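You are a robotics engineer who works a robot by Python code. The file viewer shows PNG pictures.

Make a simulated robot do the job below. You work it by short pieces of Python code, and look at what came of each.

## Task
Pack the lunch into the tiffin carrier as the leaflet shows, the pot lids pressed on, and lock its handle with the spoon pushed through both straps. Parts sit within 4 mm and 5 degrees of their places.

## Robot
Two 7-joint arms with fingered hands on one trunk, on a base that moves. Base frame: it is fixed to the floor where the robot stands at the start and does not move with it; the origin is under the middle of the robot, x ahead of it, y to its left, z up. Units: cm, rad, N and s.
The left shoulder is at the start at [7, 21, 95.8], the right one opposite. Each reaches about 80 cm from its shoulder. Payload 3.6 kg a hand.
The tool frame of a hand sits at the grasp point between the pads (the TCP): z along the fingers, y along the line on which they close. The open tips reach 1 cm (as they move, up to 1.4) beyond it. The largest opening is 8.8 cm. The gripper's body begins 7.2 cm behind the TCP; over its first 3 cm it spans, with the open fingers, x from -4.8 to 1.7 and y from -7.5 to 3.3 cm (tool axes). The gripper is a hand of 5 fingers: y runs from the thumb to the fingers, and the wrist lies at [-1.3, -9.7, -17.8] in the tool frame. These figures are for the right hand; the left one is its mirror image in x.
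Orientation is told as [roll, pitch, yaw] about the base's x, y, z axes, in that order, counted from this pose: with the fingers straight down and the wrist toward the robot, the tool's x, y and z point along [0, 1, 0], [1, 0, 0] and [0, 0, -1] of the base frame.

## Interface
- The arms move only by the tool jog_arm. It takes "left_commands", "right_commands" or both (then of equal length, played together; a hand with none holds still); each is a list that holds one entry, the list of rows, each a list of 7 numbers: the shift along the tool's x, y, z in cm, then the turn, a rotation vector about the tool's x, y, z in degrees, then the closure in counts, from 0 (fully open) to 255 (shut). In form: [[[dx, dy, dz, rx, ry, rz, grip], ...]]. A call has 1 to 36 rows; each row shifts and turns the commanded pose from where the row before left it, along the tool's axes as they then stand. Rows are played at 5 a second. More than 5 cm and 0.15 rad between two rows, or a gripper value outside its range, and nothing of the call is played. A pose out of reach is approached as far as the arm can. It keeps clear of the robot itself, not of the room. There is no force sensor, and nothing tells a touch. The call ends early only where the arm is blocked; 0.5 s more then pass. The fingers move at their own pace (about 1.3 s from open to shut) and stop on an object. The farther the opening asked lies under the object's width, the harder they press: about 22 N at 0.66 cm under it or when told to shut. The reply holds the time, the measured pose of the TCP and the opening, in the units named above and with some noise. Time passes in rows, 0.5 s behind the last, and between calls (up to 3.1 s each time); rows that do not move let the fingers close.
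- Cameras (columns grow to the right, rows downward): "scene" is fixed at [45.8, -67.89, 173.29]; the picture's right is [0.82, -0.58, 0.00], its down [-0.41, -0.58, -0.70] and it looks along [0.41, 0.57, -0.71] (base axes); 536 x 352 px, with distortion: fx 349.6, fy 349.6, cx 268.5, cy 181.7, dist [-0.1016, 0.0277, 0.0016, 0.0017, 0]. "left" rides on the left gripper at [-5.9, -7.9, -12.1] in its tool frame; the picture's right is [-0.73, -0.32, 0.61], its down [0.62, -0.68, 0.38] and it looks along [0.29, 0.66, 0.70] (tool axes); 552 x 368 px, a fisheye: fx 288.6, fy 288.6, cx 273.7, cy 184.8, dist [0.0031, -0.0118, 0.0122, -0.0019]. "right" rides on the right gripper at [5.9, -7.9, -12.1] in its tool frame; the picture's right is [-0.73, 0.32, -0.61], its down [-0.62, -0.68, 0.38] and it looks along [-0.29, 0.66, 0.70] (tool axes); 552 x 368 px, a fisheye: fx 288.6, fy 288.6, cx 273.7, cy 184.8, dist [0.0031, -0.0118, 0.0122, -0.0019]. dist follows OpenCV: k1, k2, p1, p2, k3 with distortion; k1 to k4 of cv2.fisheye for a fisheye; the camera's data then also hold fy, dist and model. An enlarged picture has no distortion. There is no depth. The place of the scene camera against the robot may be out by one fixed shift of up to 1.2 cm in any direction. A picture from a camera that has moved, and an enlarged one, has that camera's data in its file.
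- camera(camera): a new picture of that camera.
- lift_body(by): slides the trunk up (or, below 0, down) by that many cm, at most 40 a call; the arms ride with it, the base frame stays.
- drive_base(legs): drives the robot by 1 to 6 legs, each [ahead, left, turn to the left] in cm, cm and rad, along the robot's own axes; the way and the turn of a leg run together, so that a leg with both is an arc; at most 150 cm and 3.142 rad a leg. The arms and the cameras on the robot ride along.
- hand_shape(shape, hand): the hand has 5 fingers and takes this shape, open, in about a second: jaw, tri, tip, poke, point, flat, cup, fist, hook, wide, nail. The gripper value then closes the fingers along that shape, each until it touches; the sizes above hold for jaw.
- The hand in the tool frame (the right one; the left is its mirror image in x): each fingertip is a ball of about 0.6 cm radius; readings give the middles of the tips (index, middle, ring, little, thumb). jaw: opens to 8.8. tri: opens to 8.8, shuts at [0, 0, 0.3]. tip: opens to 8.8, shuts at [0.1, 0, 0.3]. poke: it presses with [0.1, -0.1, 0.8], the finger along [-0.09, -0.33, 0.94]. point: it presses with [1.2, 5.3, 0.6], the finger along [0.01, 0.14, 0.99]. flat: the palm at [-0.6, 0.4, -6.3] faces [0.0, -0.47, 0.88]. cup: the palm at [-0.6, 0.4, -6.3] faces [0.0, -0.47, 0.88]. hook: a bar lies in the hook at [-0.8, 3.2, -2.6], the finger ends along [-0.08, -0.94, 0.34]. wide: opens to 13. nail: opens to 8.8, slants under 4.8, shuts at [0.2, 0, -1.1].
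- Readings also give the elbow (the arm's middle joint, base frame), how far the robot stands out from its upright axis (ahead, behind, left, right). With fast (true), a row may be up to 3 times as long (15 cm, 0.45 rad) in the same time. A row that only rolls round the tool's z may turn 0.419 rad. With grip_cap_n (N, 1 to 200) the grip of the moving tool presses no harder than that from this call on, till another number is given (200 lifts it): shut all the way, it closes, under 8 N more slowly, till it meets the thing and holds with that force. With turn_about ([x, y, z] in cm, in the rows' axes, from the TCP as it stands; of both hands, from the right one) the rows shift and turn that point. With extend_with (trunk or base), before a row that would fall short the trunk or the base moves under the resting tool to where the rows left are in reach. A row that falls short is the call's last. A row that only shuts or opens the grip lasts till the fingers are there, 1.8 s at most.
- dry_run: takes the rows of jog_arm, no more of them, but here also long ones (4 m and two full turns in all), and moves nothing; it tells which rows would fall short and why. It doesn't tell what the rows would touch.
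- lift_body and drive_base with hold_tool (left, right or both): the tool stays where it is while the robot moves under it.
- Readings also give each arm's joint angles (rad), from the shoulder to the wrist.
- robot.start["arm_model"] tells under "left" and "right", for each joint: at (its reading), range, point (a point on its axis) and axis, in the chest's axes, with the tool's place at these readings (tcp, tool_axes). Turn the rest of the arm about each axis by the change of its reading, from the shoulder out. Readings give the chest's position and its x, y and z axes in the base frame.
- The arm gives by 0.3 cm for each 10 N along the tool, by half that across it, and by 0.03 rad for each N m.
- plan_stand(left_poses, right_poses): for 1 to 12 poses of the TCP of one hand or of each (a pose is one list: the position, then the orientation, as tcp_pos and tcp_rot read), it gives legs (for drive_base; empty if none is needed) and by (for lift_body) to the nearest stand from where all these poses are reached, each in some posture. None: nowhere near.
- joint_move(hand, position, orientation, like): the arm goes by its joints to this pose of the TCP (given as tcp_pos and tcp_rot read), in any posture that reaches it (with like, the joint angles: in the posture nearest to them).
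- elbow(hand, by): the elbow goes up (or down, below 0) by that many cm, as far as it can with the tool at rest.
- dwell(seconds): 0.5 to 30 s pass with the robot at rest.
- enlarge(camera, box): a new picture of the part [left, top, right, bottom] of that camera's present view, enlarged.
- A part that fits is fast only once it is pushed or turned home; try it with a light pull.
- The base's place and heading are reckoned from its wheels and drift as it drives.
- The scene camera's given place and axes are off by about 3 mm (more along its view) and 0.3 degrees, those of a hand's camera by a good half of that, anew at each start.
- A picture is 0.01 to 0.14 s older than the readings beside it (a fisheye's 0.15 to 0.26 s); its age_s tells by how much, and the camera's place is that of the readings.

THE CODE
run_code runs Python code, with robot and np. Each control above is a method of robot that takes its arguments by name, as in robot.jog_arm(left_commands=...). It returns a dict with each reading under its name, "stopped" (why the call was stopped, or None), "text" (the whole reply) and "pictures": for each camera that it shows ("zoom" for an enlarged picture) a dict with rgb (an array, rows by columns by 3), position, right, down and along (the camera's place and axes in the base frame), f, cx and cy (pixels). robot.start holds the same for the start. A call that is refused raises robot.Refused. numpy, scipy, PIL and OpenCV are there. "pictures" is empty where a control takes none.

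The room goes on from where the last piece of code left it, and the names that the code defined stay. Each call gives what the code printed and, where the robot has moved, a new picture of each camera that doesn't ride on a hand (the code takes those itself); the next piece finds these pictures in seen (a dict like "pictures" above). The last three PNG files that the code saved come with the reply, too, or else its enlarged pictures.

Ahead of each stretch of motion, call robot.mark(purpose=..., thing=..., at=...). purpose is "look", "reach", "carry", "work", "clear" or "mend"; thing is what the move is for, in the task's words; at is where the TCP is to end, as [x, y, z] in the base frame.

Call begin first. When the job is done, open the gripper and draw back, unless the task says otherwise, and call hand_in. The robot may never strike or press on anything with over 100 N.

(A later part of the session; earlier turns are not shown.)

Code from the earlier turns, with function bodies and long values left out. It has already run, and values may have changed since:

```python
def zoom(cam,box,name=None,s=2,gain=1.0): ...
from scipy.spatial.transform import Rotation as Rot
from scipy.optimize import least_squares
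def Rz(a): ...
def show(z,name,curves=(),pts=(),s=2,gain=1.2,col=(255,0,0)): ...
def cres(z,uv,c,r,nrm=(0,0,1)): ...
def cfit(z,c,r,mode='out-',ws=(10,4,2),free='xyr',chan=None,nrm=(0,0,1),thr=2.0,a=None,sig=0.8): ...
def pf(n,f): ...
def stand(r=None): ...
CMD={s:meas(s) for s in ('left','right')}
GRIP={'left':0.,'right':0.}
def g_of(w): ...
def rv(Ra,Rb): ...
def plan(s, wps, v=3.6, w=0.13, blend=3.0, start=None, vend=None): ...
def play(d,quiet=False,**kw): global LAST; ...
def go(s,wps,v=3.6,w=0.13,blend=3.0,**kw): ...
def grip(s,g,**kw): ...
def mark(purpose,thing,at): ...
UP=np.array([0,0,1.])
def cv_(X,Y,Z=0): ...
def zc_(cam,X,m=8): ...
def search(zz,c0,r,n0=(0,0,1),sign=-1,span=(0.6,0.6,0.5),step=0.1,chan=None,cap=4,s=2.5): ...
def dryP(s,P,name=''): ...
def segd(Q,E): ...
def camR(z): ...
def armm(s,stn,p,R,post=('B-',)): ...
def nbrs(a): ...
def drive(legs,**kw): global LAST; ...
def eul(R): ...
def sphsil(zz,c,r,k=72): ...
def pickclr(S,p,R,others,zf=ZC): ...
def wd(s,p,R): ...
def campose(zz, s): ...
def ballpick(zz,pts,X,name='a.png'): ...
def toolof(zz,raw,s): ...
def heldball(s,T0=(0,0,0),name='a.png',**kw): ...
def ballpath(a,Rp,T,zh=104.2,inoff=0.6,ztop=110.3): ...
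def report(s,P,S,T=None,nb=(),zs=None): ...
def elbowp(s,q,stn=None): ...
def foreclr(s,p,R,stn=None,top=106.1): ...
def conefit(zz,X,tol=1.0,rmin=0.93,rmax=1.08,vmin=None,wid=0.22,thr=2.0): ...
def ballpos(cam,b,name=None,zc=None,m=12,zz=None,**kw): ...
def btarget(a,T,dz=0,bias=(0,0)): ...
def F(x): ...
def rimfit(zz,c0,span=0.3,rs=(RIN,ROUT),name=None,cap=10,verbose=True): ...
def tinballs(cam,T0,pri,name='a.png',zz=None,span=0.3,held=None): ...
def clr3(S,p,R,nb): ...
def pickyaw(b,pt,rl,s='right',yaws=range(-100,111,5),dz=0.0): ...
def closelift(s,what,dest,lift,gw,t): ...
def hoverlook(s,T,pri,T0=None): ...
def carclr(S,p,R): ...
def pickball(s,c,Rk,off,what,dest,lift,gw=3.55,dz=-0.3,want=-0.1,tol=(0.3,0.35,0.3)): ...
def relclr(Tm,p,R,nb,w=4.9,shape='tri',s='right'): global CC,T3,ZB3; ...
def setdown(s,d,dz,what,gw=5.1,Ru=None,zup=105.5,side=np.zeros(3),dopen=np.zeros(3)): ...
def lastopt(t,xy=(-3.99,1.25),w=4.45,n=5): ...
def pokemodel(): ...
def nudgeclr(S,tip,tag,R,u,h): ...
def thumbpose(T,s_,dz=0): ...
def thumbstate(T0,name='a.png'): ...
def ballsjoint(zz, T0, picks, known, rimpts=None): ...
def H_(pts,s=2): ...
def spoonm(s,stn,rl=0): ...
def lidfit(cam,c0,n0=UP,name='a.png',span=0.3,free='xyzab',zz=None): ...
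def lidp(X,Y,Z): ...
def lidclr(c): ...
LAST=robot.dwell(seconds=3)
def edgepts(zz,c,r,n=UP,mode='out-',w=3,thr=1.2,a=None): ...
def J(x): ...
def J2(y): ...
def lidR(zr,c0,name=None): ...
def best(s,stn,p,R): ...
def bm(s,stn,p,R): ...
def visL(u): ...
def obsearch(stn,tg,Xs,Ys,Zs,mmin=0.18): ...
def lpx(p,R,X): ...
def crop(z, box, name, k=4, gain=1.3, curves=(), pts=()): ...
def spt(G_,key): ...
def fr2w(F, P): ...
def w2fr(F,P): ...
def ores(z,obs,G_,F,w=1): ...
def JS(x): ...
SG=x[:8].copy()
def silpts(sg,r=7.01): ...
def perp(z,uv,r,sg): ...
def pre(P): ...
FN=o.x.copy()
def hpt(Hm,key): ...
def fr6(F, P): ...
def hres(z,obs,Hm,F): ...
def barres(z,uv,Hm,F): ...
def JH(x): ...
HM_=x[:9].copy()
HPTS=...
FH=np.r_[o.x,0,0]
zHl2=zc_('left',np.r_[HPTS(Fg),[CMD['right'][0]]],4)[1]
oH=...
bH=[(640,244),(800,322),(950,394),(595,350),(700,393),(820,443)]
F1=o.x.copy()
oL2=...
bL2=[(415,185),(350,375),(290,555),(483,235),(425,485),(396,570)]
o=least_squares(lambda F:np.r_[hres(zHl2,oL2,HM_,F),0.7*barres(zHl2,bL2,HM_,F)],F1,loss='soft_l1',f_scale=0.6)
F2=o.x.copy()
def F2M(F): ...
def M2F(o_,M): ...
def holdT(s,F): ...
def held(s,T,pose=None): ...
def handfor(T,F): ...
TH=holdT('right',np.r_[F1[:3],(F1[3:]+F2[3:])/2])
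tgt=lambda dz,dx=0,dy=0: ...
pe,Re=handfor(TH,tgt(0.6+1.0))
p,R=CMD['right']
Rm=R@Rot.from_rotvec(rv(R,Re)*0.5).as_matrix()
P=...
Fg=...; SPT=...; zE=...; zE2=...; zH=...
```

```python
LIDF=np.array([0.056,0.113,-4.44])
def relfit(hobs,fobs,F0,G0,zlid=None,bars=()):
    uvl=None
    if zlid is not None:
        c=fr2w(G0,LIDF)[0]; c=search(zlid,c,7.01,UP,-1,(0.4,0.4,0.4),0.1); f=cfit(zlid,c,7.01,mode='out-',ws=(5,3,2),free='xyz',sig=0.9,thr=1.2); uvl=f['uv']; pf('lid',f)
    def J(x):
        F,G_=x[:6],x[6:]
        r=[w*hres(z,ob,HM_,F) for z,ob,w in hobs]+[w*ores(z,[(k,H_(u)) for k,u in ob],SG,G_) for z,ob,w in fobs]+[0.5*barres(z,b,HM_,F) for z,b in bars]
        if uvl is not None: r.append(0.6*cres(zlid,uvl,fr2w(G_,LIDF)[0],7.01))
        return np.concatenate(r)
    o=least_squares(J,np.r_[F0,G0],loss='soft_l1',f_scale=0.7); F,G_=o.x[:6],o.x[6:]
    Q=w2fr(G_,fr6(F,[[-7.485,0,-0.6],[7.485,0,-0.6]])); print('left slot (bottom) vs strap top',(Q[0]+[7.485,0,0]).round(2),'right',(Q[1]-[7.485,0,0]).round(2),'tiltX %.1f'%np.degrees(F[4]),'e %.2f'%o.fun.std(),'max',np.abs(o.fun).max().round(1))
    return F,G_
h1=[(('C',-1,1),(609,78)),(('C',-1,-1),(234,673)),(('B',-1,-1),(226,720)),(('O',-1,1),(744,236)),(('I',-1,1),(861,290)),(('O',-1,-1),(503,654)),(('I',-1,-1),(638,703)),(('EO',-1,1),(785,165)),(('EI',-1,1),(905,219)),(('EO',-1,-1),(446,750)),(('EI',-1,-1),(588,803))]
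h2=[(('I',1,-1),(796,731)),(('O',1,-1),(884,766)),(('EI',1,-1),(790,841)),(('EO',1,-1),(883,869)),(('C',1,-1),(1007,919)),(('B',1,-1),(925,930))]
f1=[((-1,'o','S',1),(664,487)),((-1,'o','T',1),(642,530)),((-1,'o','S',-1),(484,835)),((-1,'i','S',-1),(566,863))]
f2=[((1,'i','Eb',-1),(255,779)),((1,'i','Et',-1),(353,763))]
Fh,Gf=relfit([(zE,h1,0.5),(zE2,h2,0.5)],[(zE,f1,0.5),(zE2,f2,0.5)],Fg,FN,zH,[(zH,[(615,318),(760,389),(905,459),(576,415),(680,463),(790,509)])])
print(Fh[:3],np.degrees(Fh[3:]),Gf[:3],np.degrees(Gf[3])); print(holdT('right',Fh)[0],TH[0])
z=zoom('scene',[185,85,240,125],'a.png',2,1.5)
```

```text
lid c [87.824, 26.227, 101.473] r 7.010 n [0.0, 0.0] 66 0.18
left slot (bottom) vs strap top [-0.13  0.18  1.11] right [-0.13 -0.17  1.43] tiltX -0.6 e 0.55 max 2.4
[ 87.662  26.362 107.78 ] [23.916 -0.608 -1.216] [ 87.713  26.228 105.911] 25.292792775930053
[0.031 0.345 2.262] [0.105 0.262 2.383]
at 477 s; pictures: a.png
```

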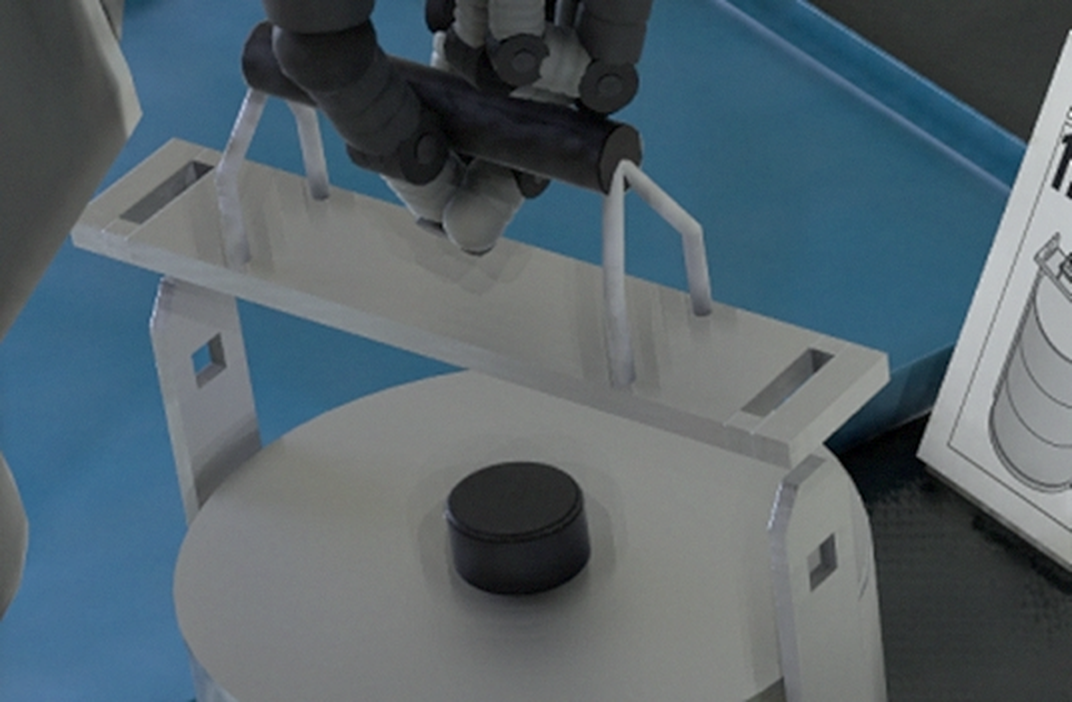

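```python
TH=holdT('right',Fh); FN=Gf.copy()
pe,Re=handfor(TH,tgt(0.6+0.25)); print(pe-CMD['right'][0],np.degrees(rv(CMD['right'][1],Re)))
go('right',[(pe,Re)],v=0.5)
def hviews():
    global Fg,zH,zE,zE2
    Fg=held('right',TH)
    zH=zc_('right',HPTS(Fg),8)[1]
    zE=zc_('right',np.r_[fr6(Fg,[[-8.7,-1.7,0],[-8.7,1.7,0],[-6.5,1.7,0]]),fr2w(FN,[[-7.5,-1.2,-3]])],6)[1]; show(zE,'b.png',pts=SPT(FN,-1),gain=1.3)
    zE2=zc_('right',np.r_[fr6(Fg,[[8.7,-1.7,0],[8.7,1.7,0],[6.5,-1.7,0]]),fr2w(FN,[[7.5,-1.2,-4]])],6)[1]; show(zE2,'c.png',pts=SPT(FN,1),gain=1.3)
    return zoom('scene',[185,85,240,125],'a.png',2,1.5)
zS=hviews()
```

```text
[ 0.052 -0.195 -1.022] [-0.26   1.298 -1.412]
t 478.2 stopped None chest [34.49, 42.3, 122.08]
  right [87.42, 26.02, 109.08] [2.5, 1.0, 11.4] w 0.0 q [2.11, 1.07, -2.05, 2.08, 1.29, -1.04, 1.03] elb [61.48, -1.72, 129.92]
  lag [-0.02 -0.03  0.05] [ 0.13  0.04 -0.12]
at 478 s; pictures: scene, b.png, c.png, a.png
```

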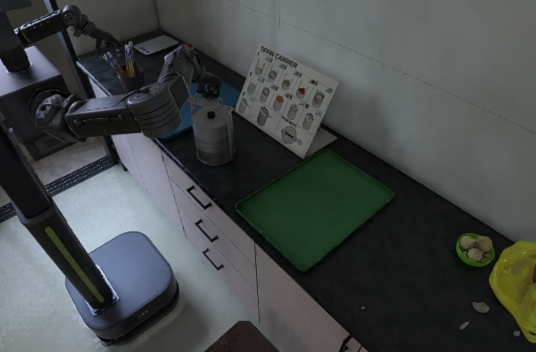

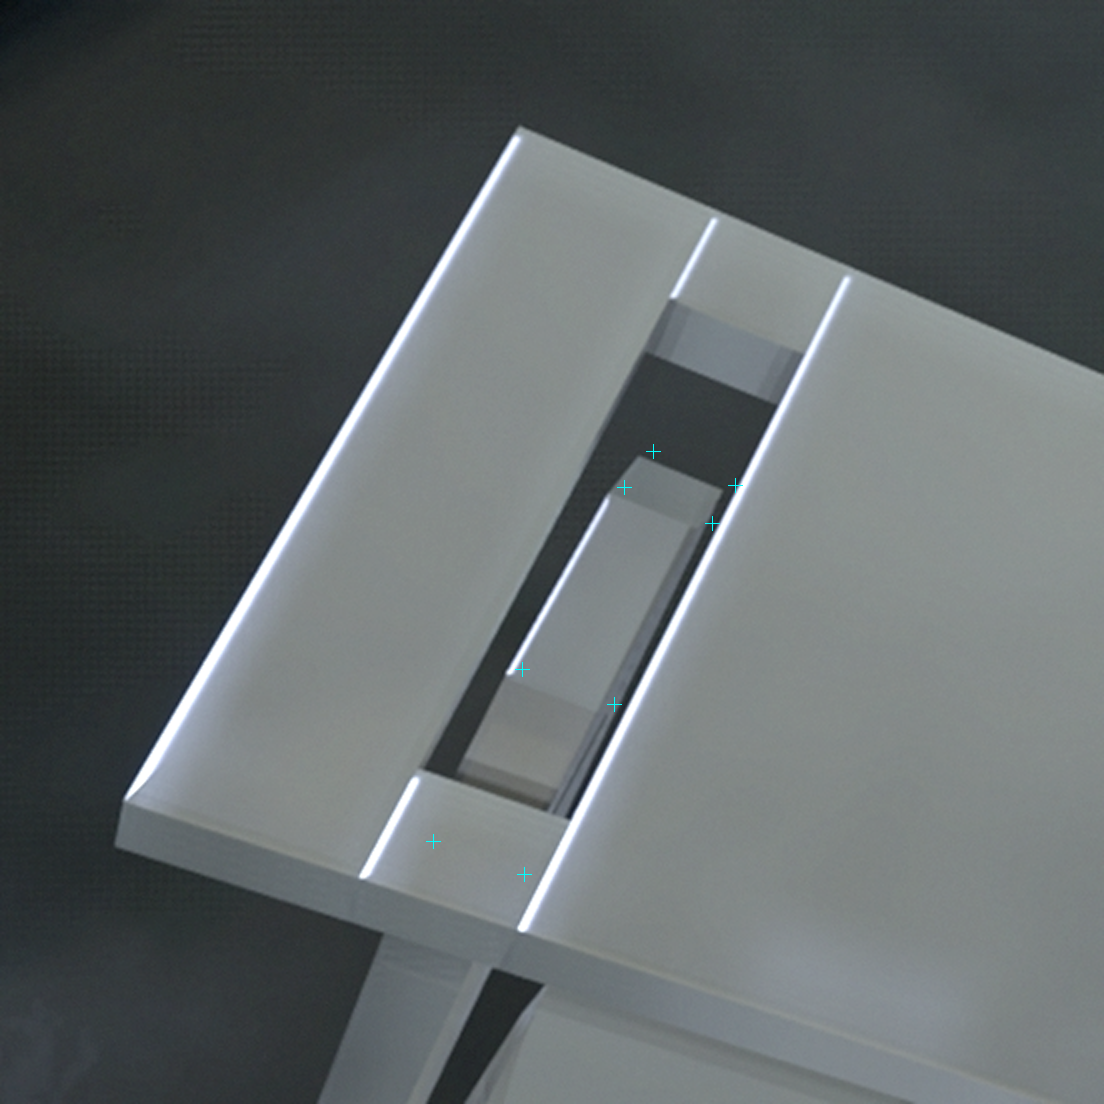

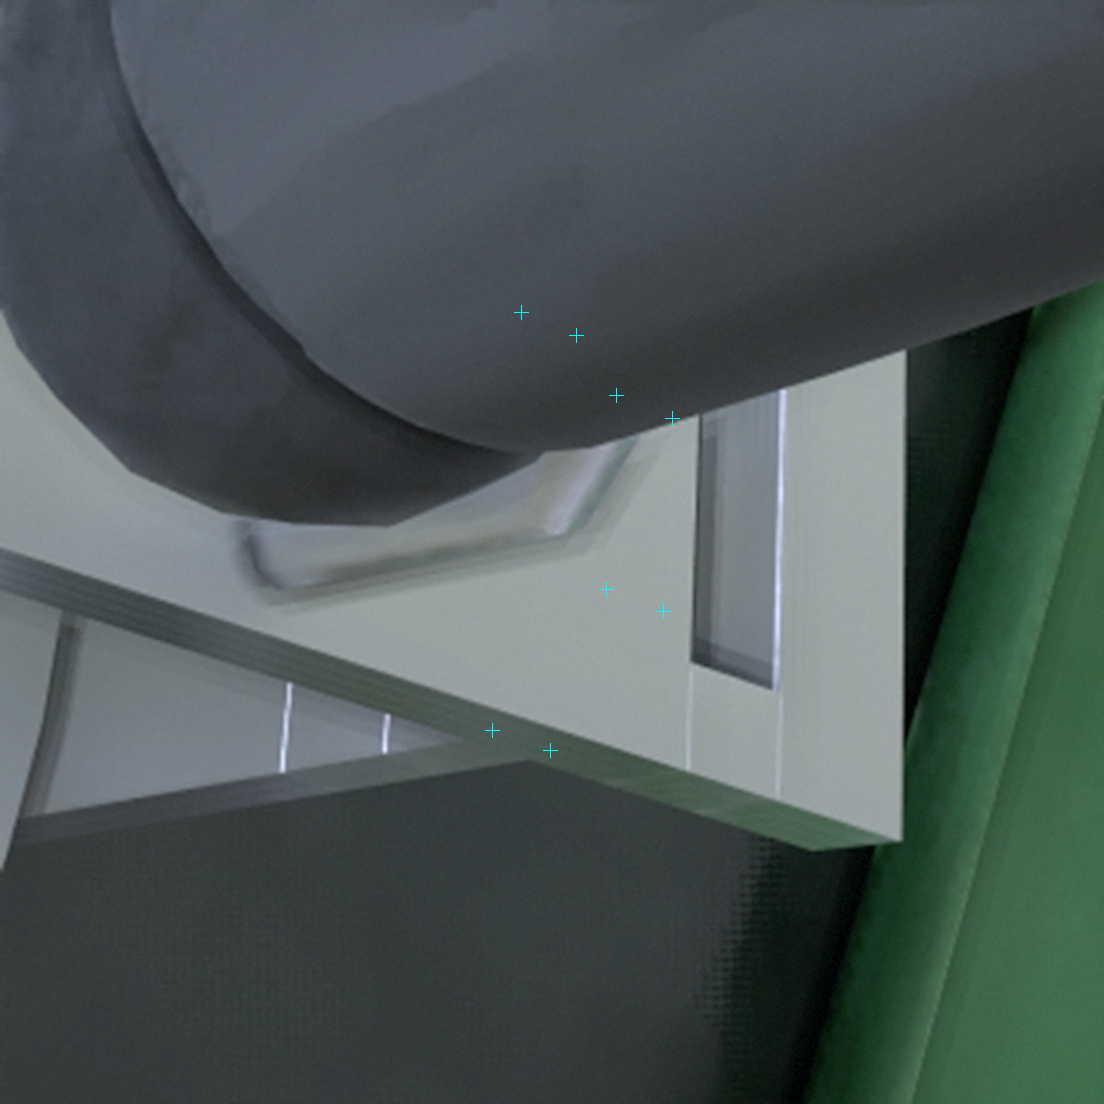

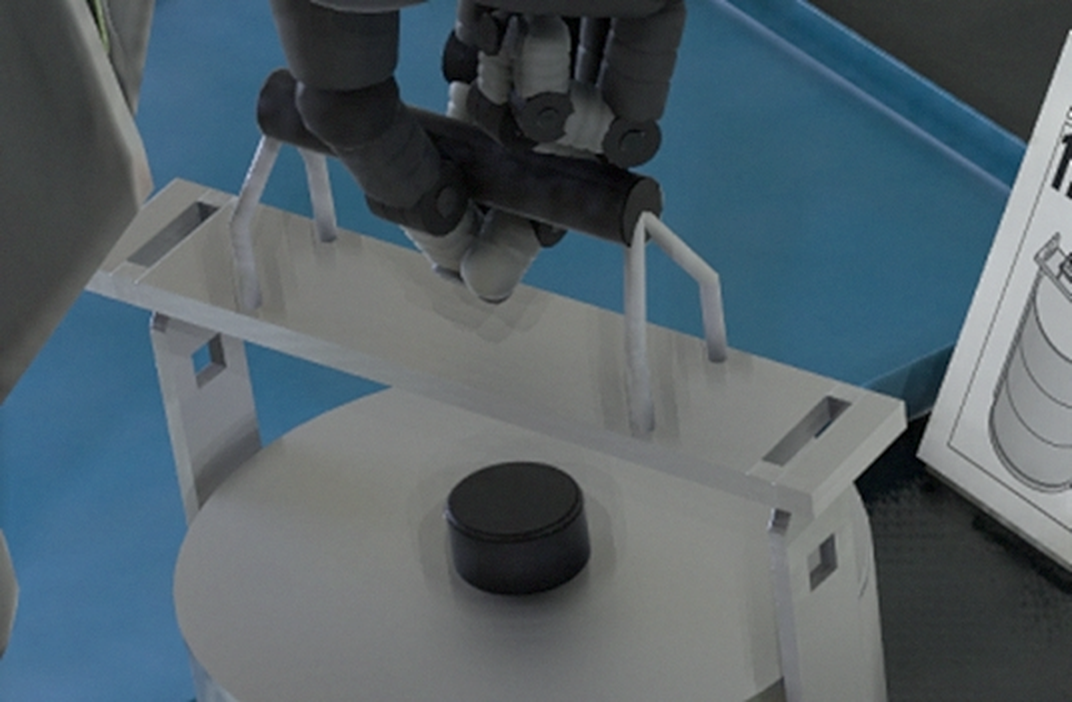

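```python
h1=[(('C',-1,1),(520,126)),(('C',-1,-1),(124,799)),(('B',-1,-1),(115,847)),(('O',-1,1),(674,298)),(('I',-1,1),(804,354)),(('O',-1,-1),(420,770)),(('I',-1,-1),(571,819)),(('EO',-1,1),(717,217)),(('EI',-1,1),(850,276)),(('EO',-1,-1),(361,879)),(('EI',-1,-1),(519,931))]
h2=[(('I',1,-1),(690,660)),(('O',1,-1),(779,692)),(('EI',1,-1),(688,770)),(('EO',1,-1),(779,799)),(('C',1,-1),(902,841)),(('B',1,-1),(815,851))]
f1=[((-1,'o','S',1),(639,456)),((-1,'i','S',1),(722,490)),((-1,'o','T',1),(609,492)),((-1,'i','T',1),(698,527)),((-1,'o','T',-1),(507,675)),((-1,'i','T',-1),(599,710))]
f2=[((1,'i','Eb',-1),(282,773)),((1,'i','Et',-1),(386,753))]
Fh,Gf=relfit([(zE,h1,0.5),(zE2,h2,0.5)],[(zE,f1,0.5),(zE2,f2,0.5)],Fg,FN,zH)
print(Fh[:3],np.degrees(Fh[3:]),Gf[:3],np.degrees(Gf[3])); print(holdT('right',Fh)[0],TH[0])
```

```text
lid c [87.768, 26.238, 101.513] r 7.010 n [0.0, 0.0] 80 0.15
left slot (bottom) vs strap top [-0.01 -0.15  0.35] right [-0.02  0.26  0.13] tiltX 0.4 e 0.37 max 2.0
[ 87.687  26.265 106.798] [26.988  0.447  0.831] [ 87.643  26.24  105.959] 25.395562328203837
[0.075 0.327 2.227] [0.031 0.345 2.262]
at 478 s; pictures: none, as the robot has not moved
```

```python
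TH=holdT('right',Fh); FN=Gf.copy()
p,R=CMD['right']; g=GRIP['right']; R2=Rz(np.radians(-0.8))@R
play({'right':[(p-0.25*UP,R,g),(p-0.55*UP,Rz(np.radians(-0.4))@R,g),(p-0.85*UP,R2,g)]})
zS=hviews()
```

```text
t 479.2 stopped None chest [34.49, 42.3, 122.08]
  right [87.41, 25.75, 108.12] [2.5, 1.0, 10.9] w 0.0 q [2.09, 1.07, -2.05, 2.09, 1.26, -1.03, 1.05] elb [61.51, -1.61, 129.35]
  lag [-0.03 -0.3  -0.06] [0.19 0.05 0.16]
at 479 s; pictures: scene, b.png, c.png, a.png
```

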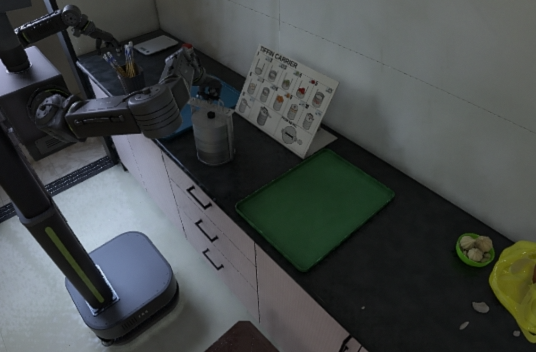

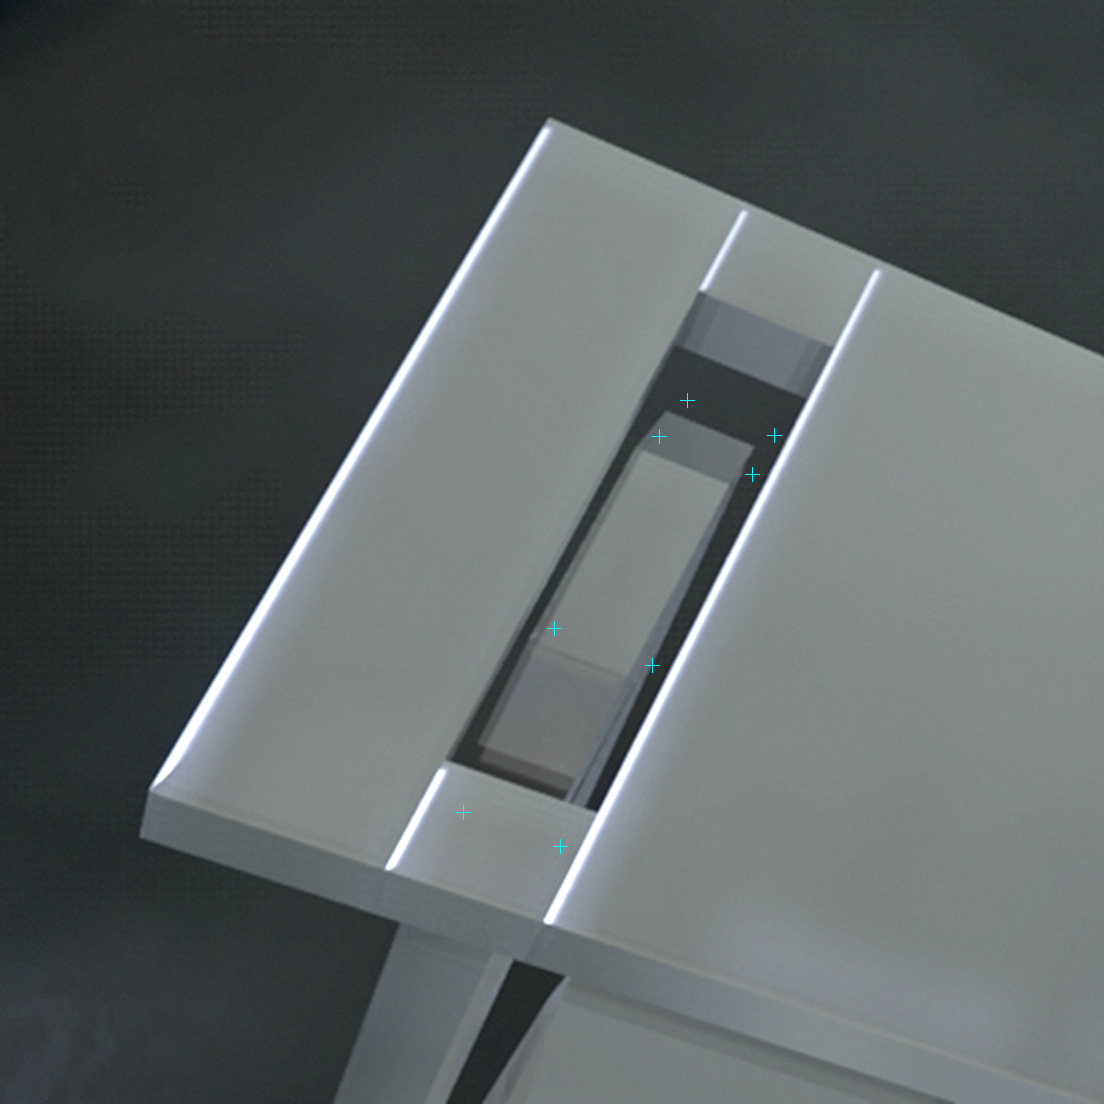

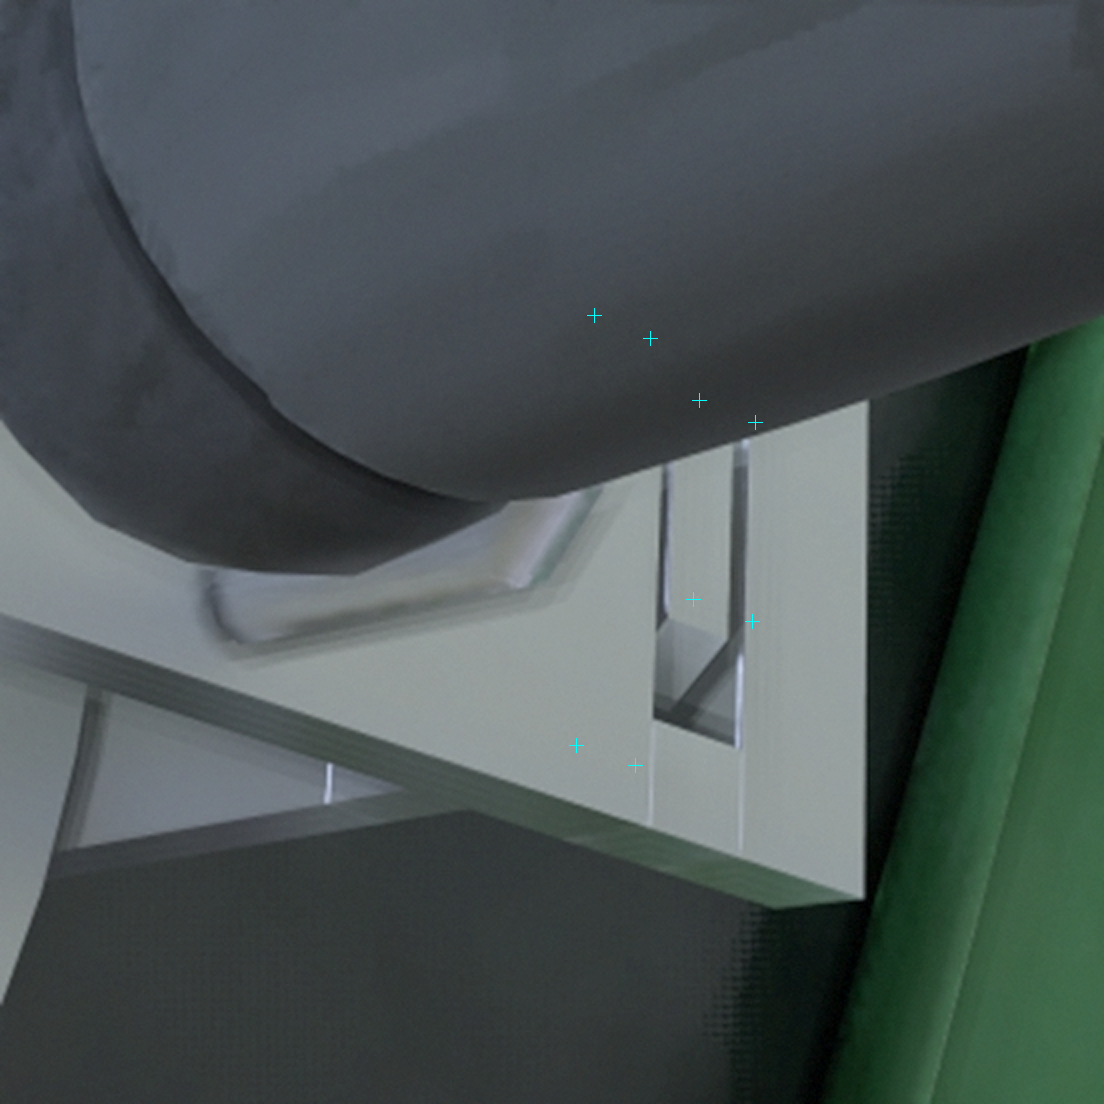

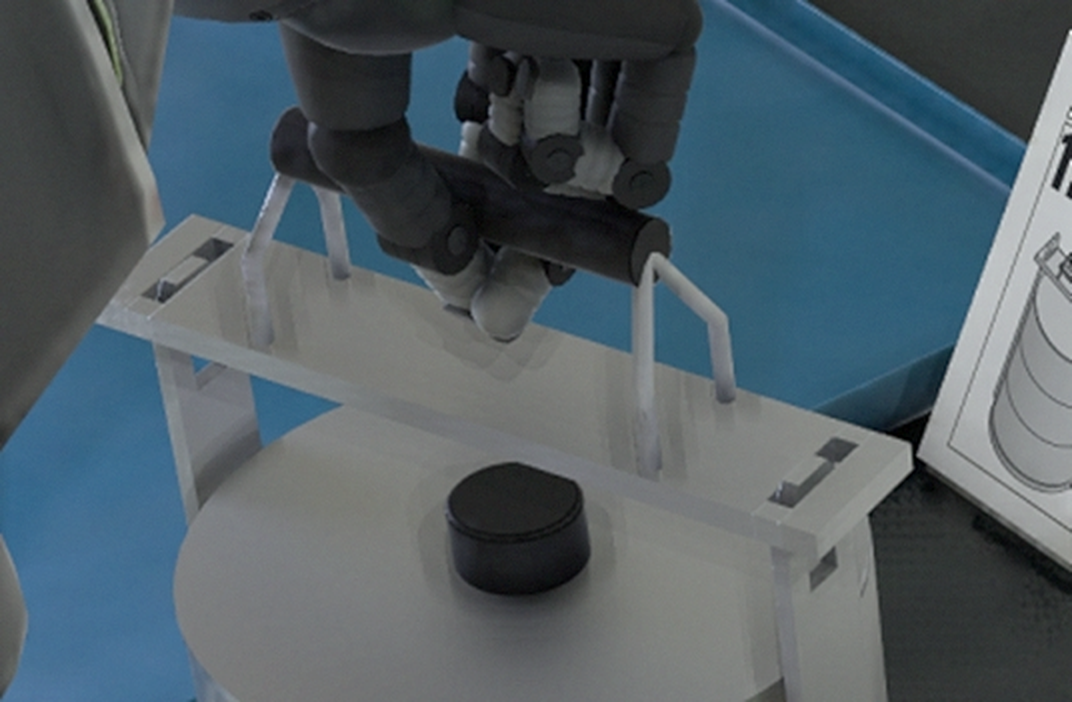

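```python
p,R=CMD['right']; g=GRIP['right']; R2=Rz(np.radians(-0.5))@R
play({'right':[(p-dz*UP+cv_(-0.04,0)*min(1,dz),R2,g) for dz in (0.3,0.7,1.15,1.6,2.0,2.3,2.5)]})
zS=hviews()
```

```text
t 481.0 stopped None chest [34.49, 42.3, 122.08]
  right [87.31, 25.87, 105.74] [2.5, 1.1, 10.5] w 0.0 q [2.04, 1.07, -2.07, 2.09, 1.18, -1.0, 1.1] elb [61.97, -1.82, 128.8]
  lag [-0.11 -0.21  0.06] [0.18 0.11 0.26]
at 481 s; pictures: scene, b.png, c.png, a.png
```

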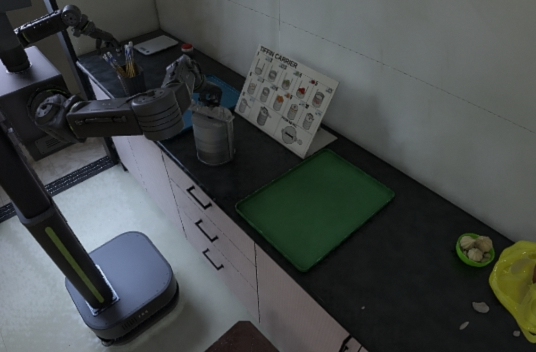

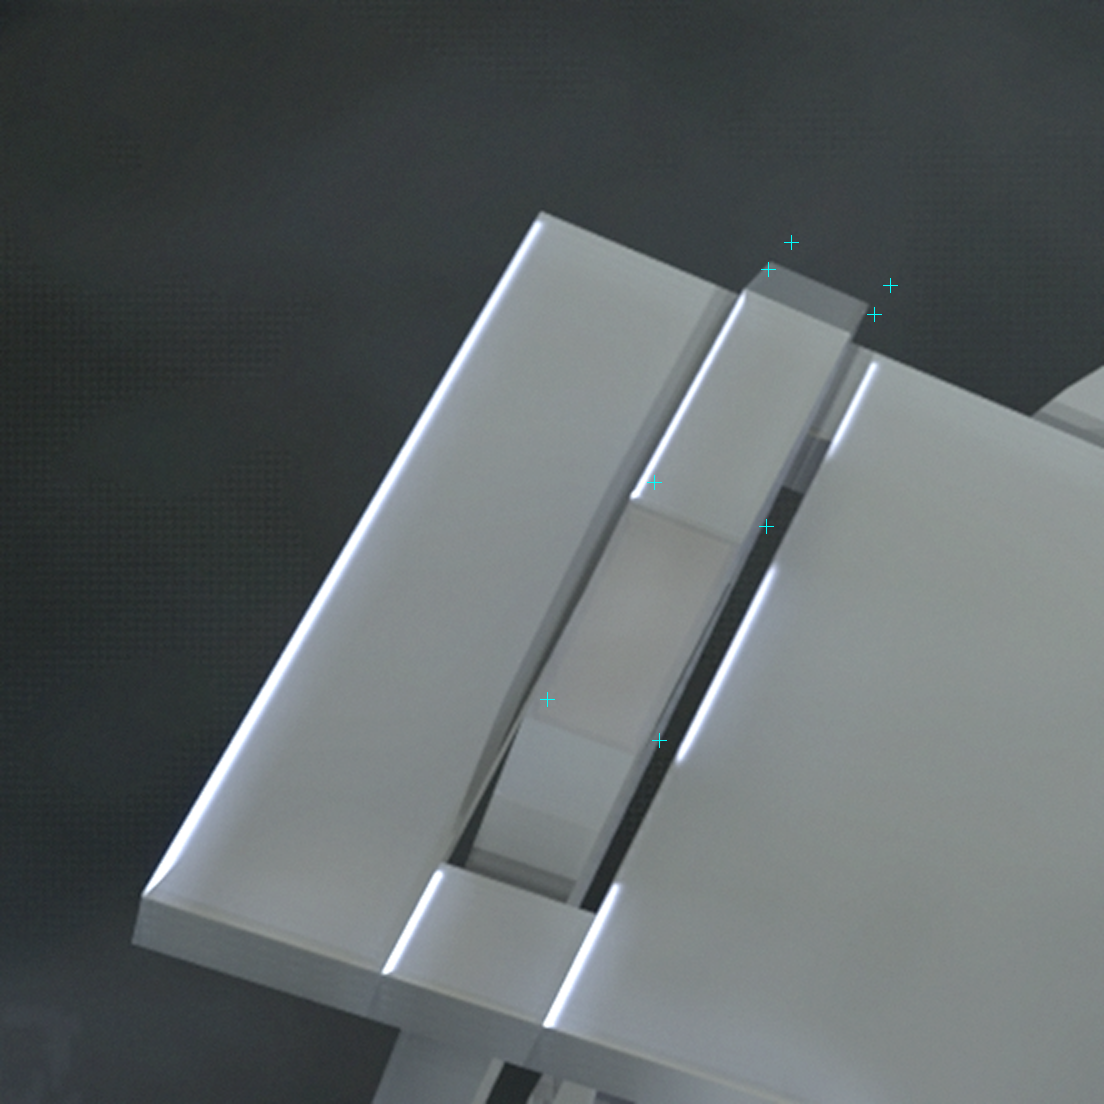

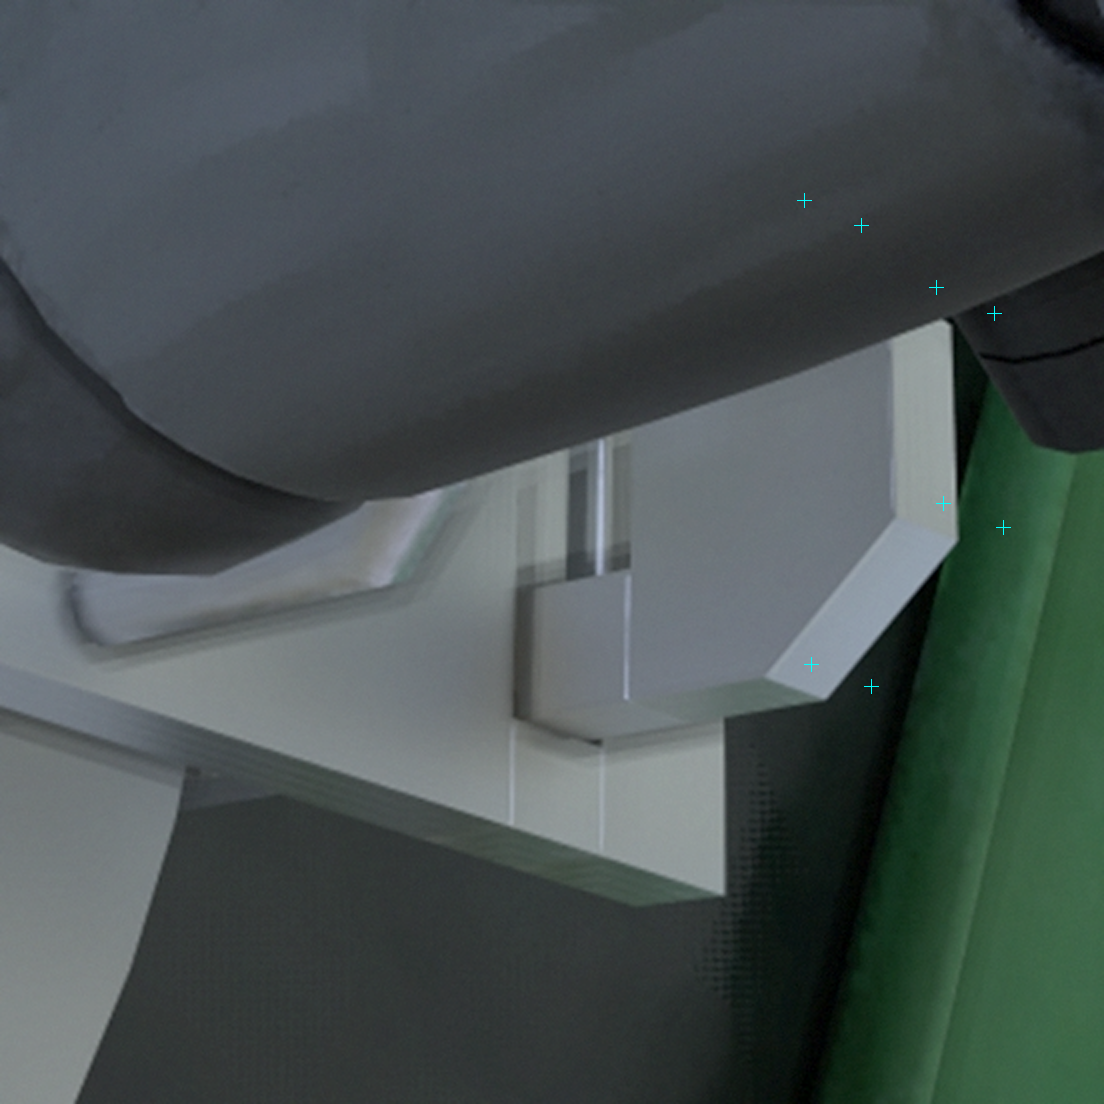

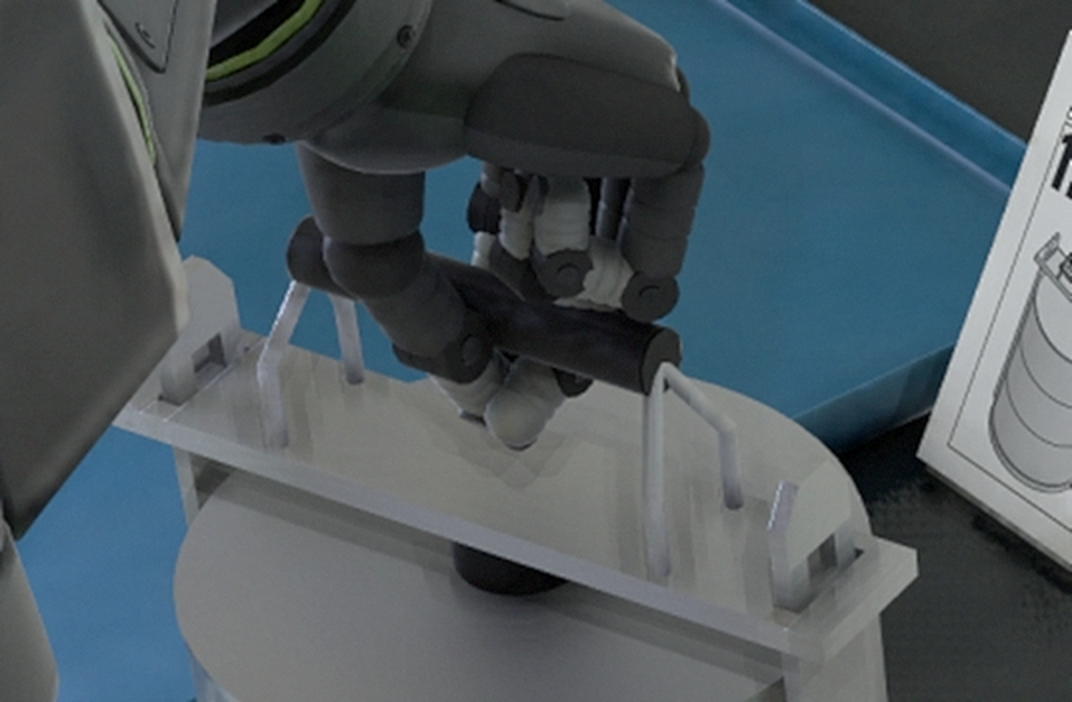

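```python
p,R=CMD['right']; g=GRIP['right']
play({'right':[(p-0.15*UP,R,g),(p-0.28*UP,R,g)]},quiet=True)
p,R=CMD['right']; mark('clear','handle',p+5*UP)
play({'right':[(p,R,g_of(5.5))]}); print(LAST['right_fingertips'])
zS=hviews(); show(zH,'b.png',gain=1.2)
```

```text
t 483.5 stopped None chest [34.39, 42.35, 122.13]
  right [87.31, 25.77, 105.9] [2.2, 0.7, 10.3] w 5.57 q [2.04, 1.07, -2.07, 2.1, 1.18, -1.01, 1.11] elb [61.68, -2.0, 128.42]
  lag [-0.11 -0.31  0.5 ] [-0.04 -0.28  0.09]
[[0.67, 3.32, 0.42], [-0.72, 3.29, 0.32], [-2.06, -0.57, -4.37], [-3.09, -0.76, -5.33], [-0.07, -3.51, 0.25]]
at 484 s; pictures: scene, c.png, a.png, b.png
```

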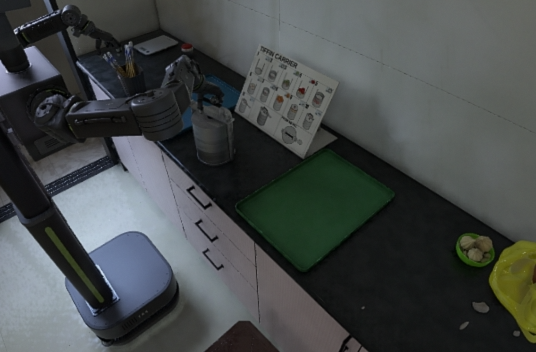

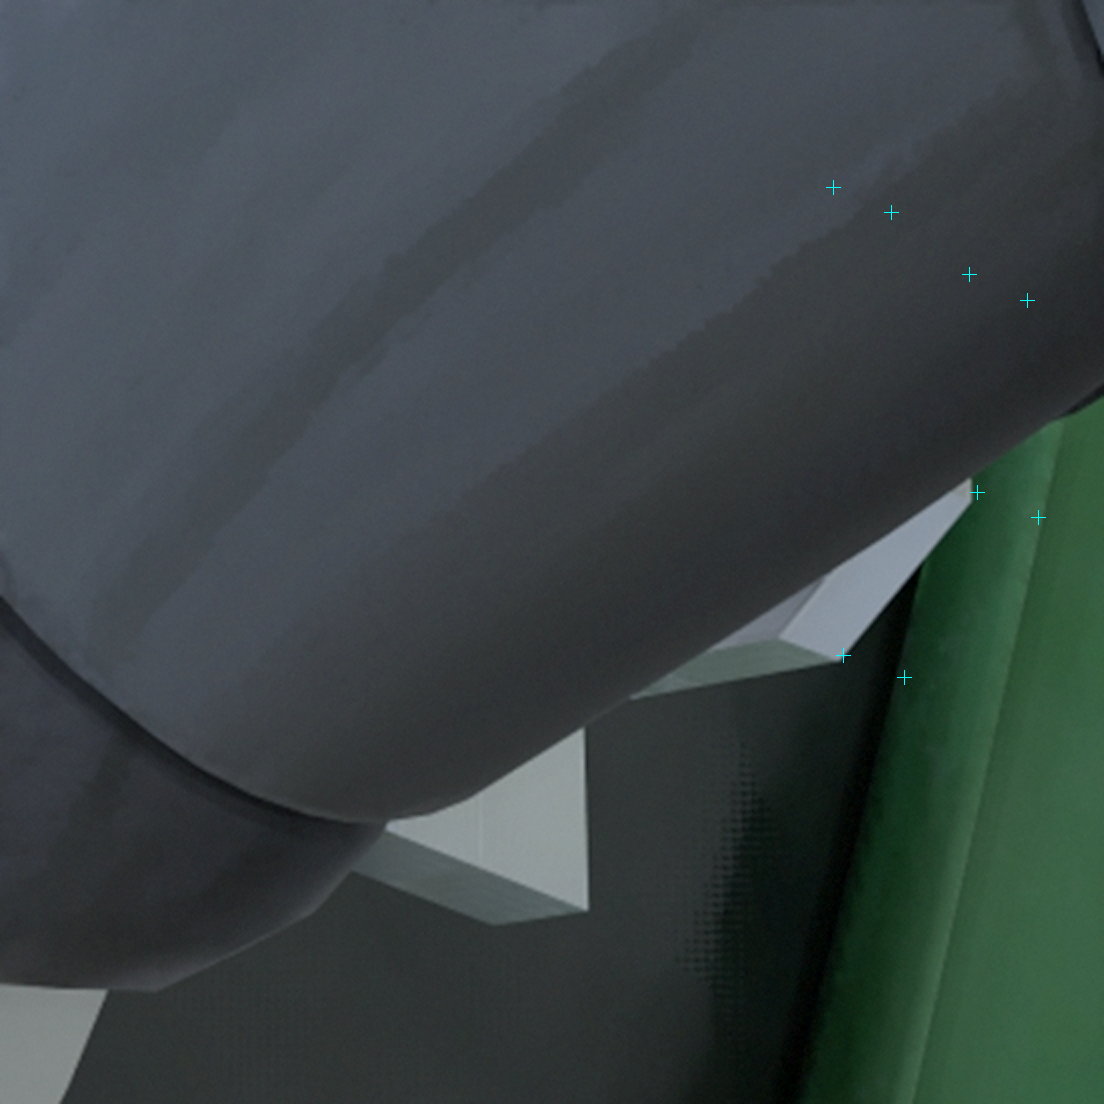

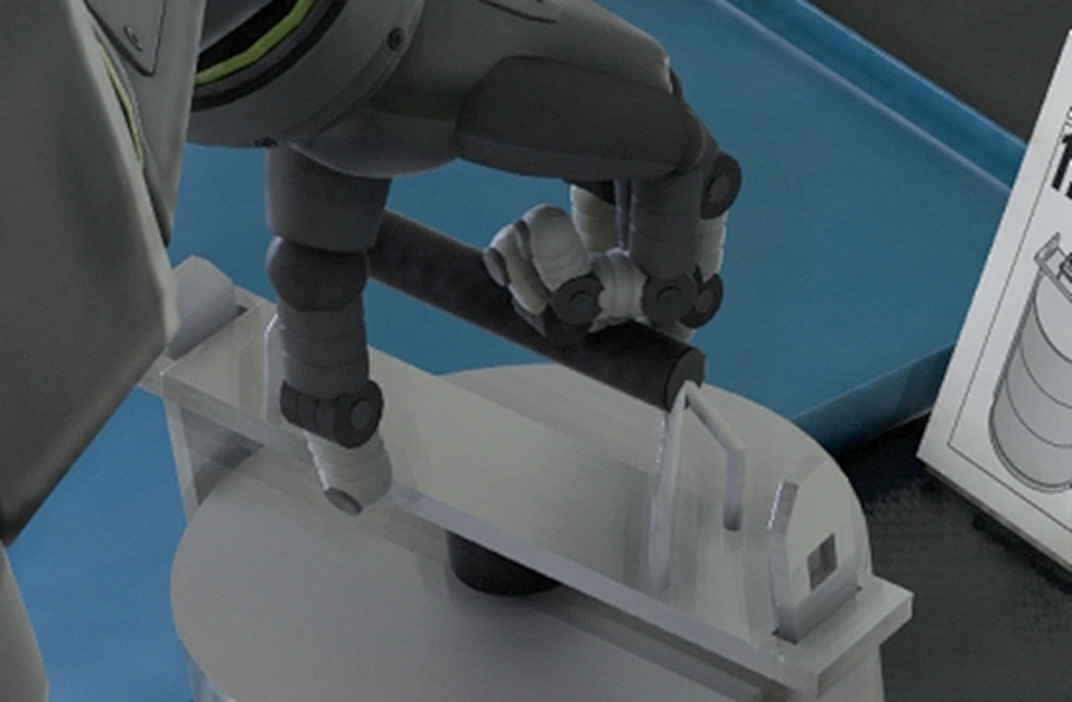

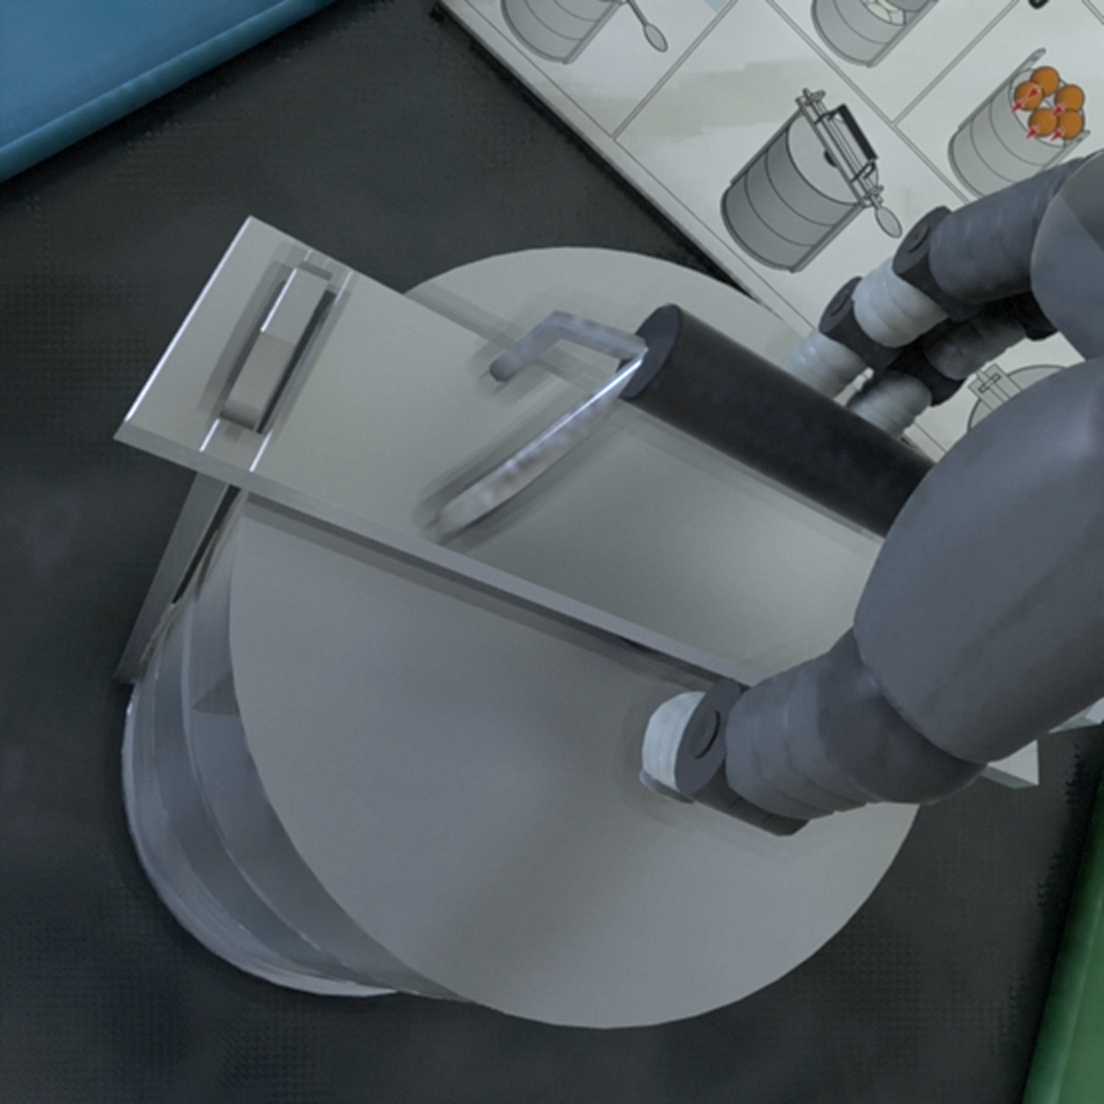

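```python
p,R=CMD['right']; g=GRIP['right']
play({'right':[(p+dz*UP,R,g) for dz in (0.3,0.7,1.3,2.2,3.2,3.8)]})
TH=holdT('right',tgt(-2.57)); zS=hviews(); show(zH,'c.png',pts=HPTS(Fg),gain=1.2)
```

```text
t 485.2 stopped None chest [34.43, 42.32, 122.03]
  right [87.37, 25.8, 109.25] [2.5, 1.1, 10.4] w 5.57 q [2.12, 1.07, -2.05, 2.09, 1.29, -1.05, 1.05] elb [61.21, -1.32, 129.78]
  lag [-0.05 -0.28  0.05] [0.11 0.15 0.2 ]
at 485 s; pictures: scene, b.png, a.png, c.png
```

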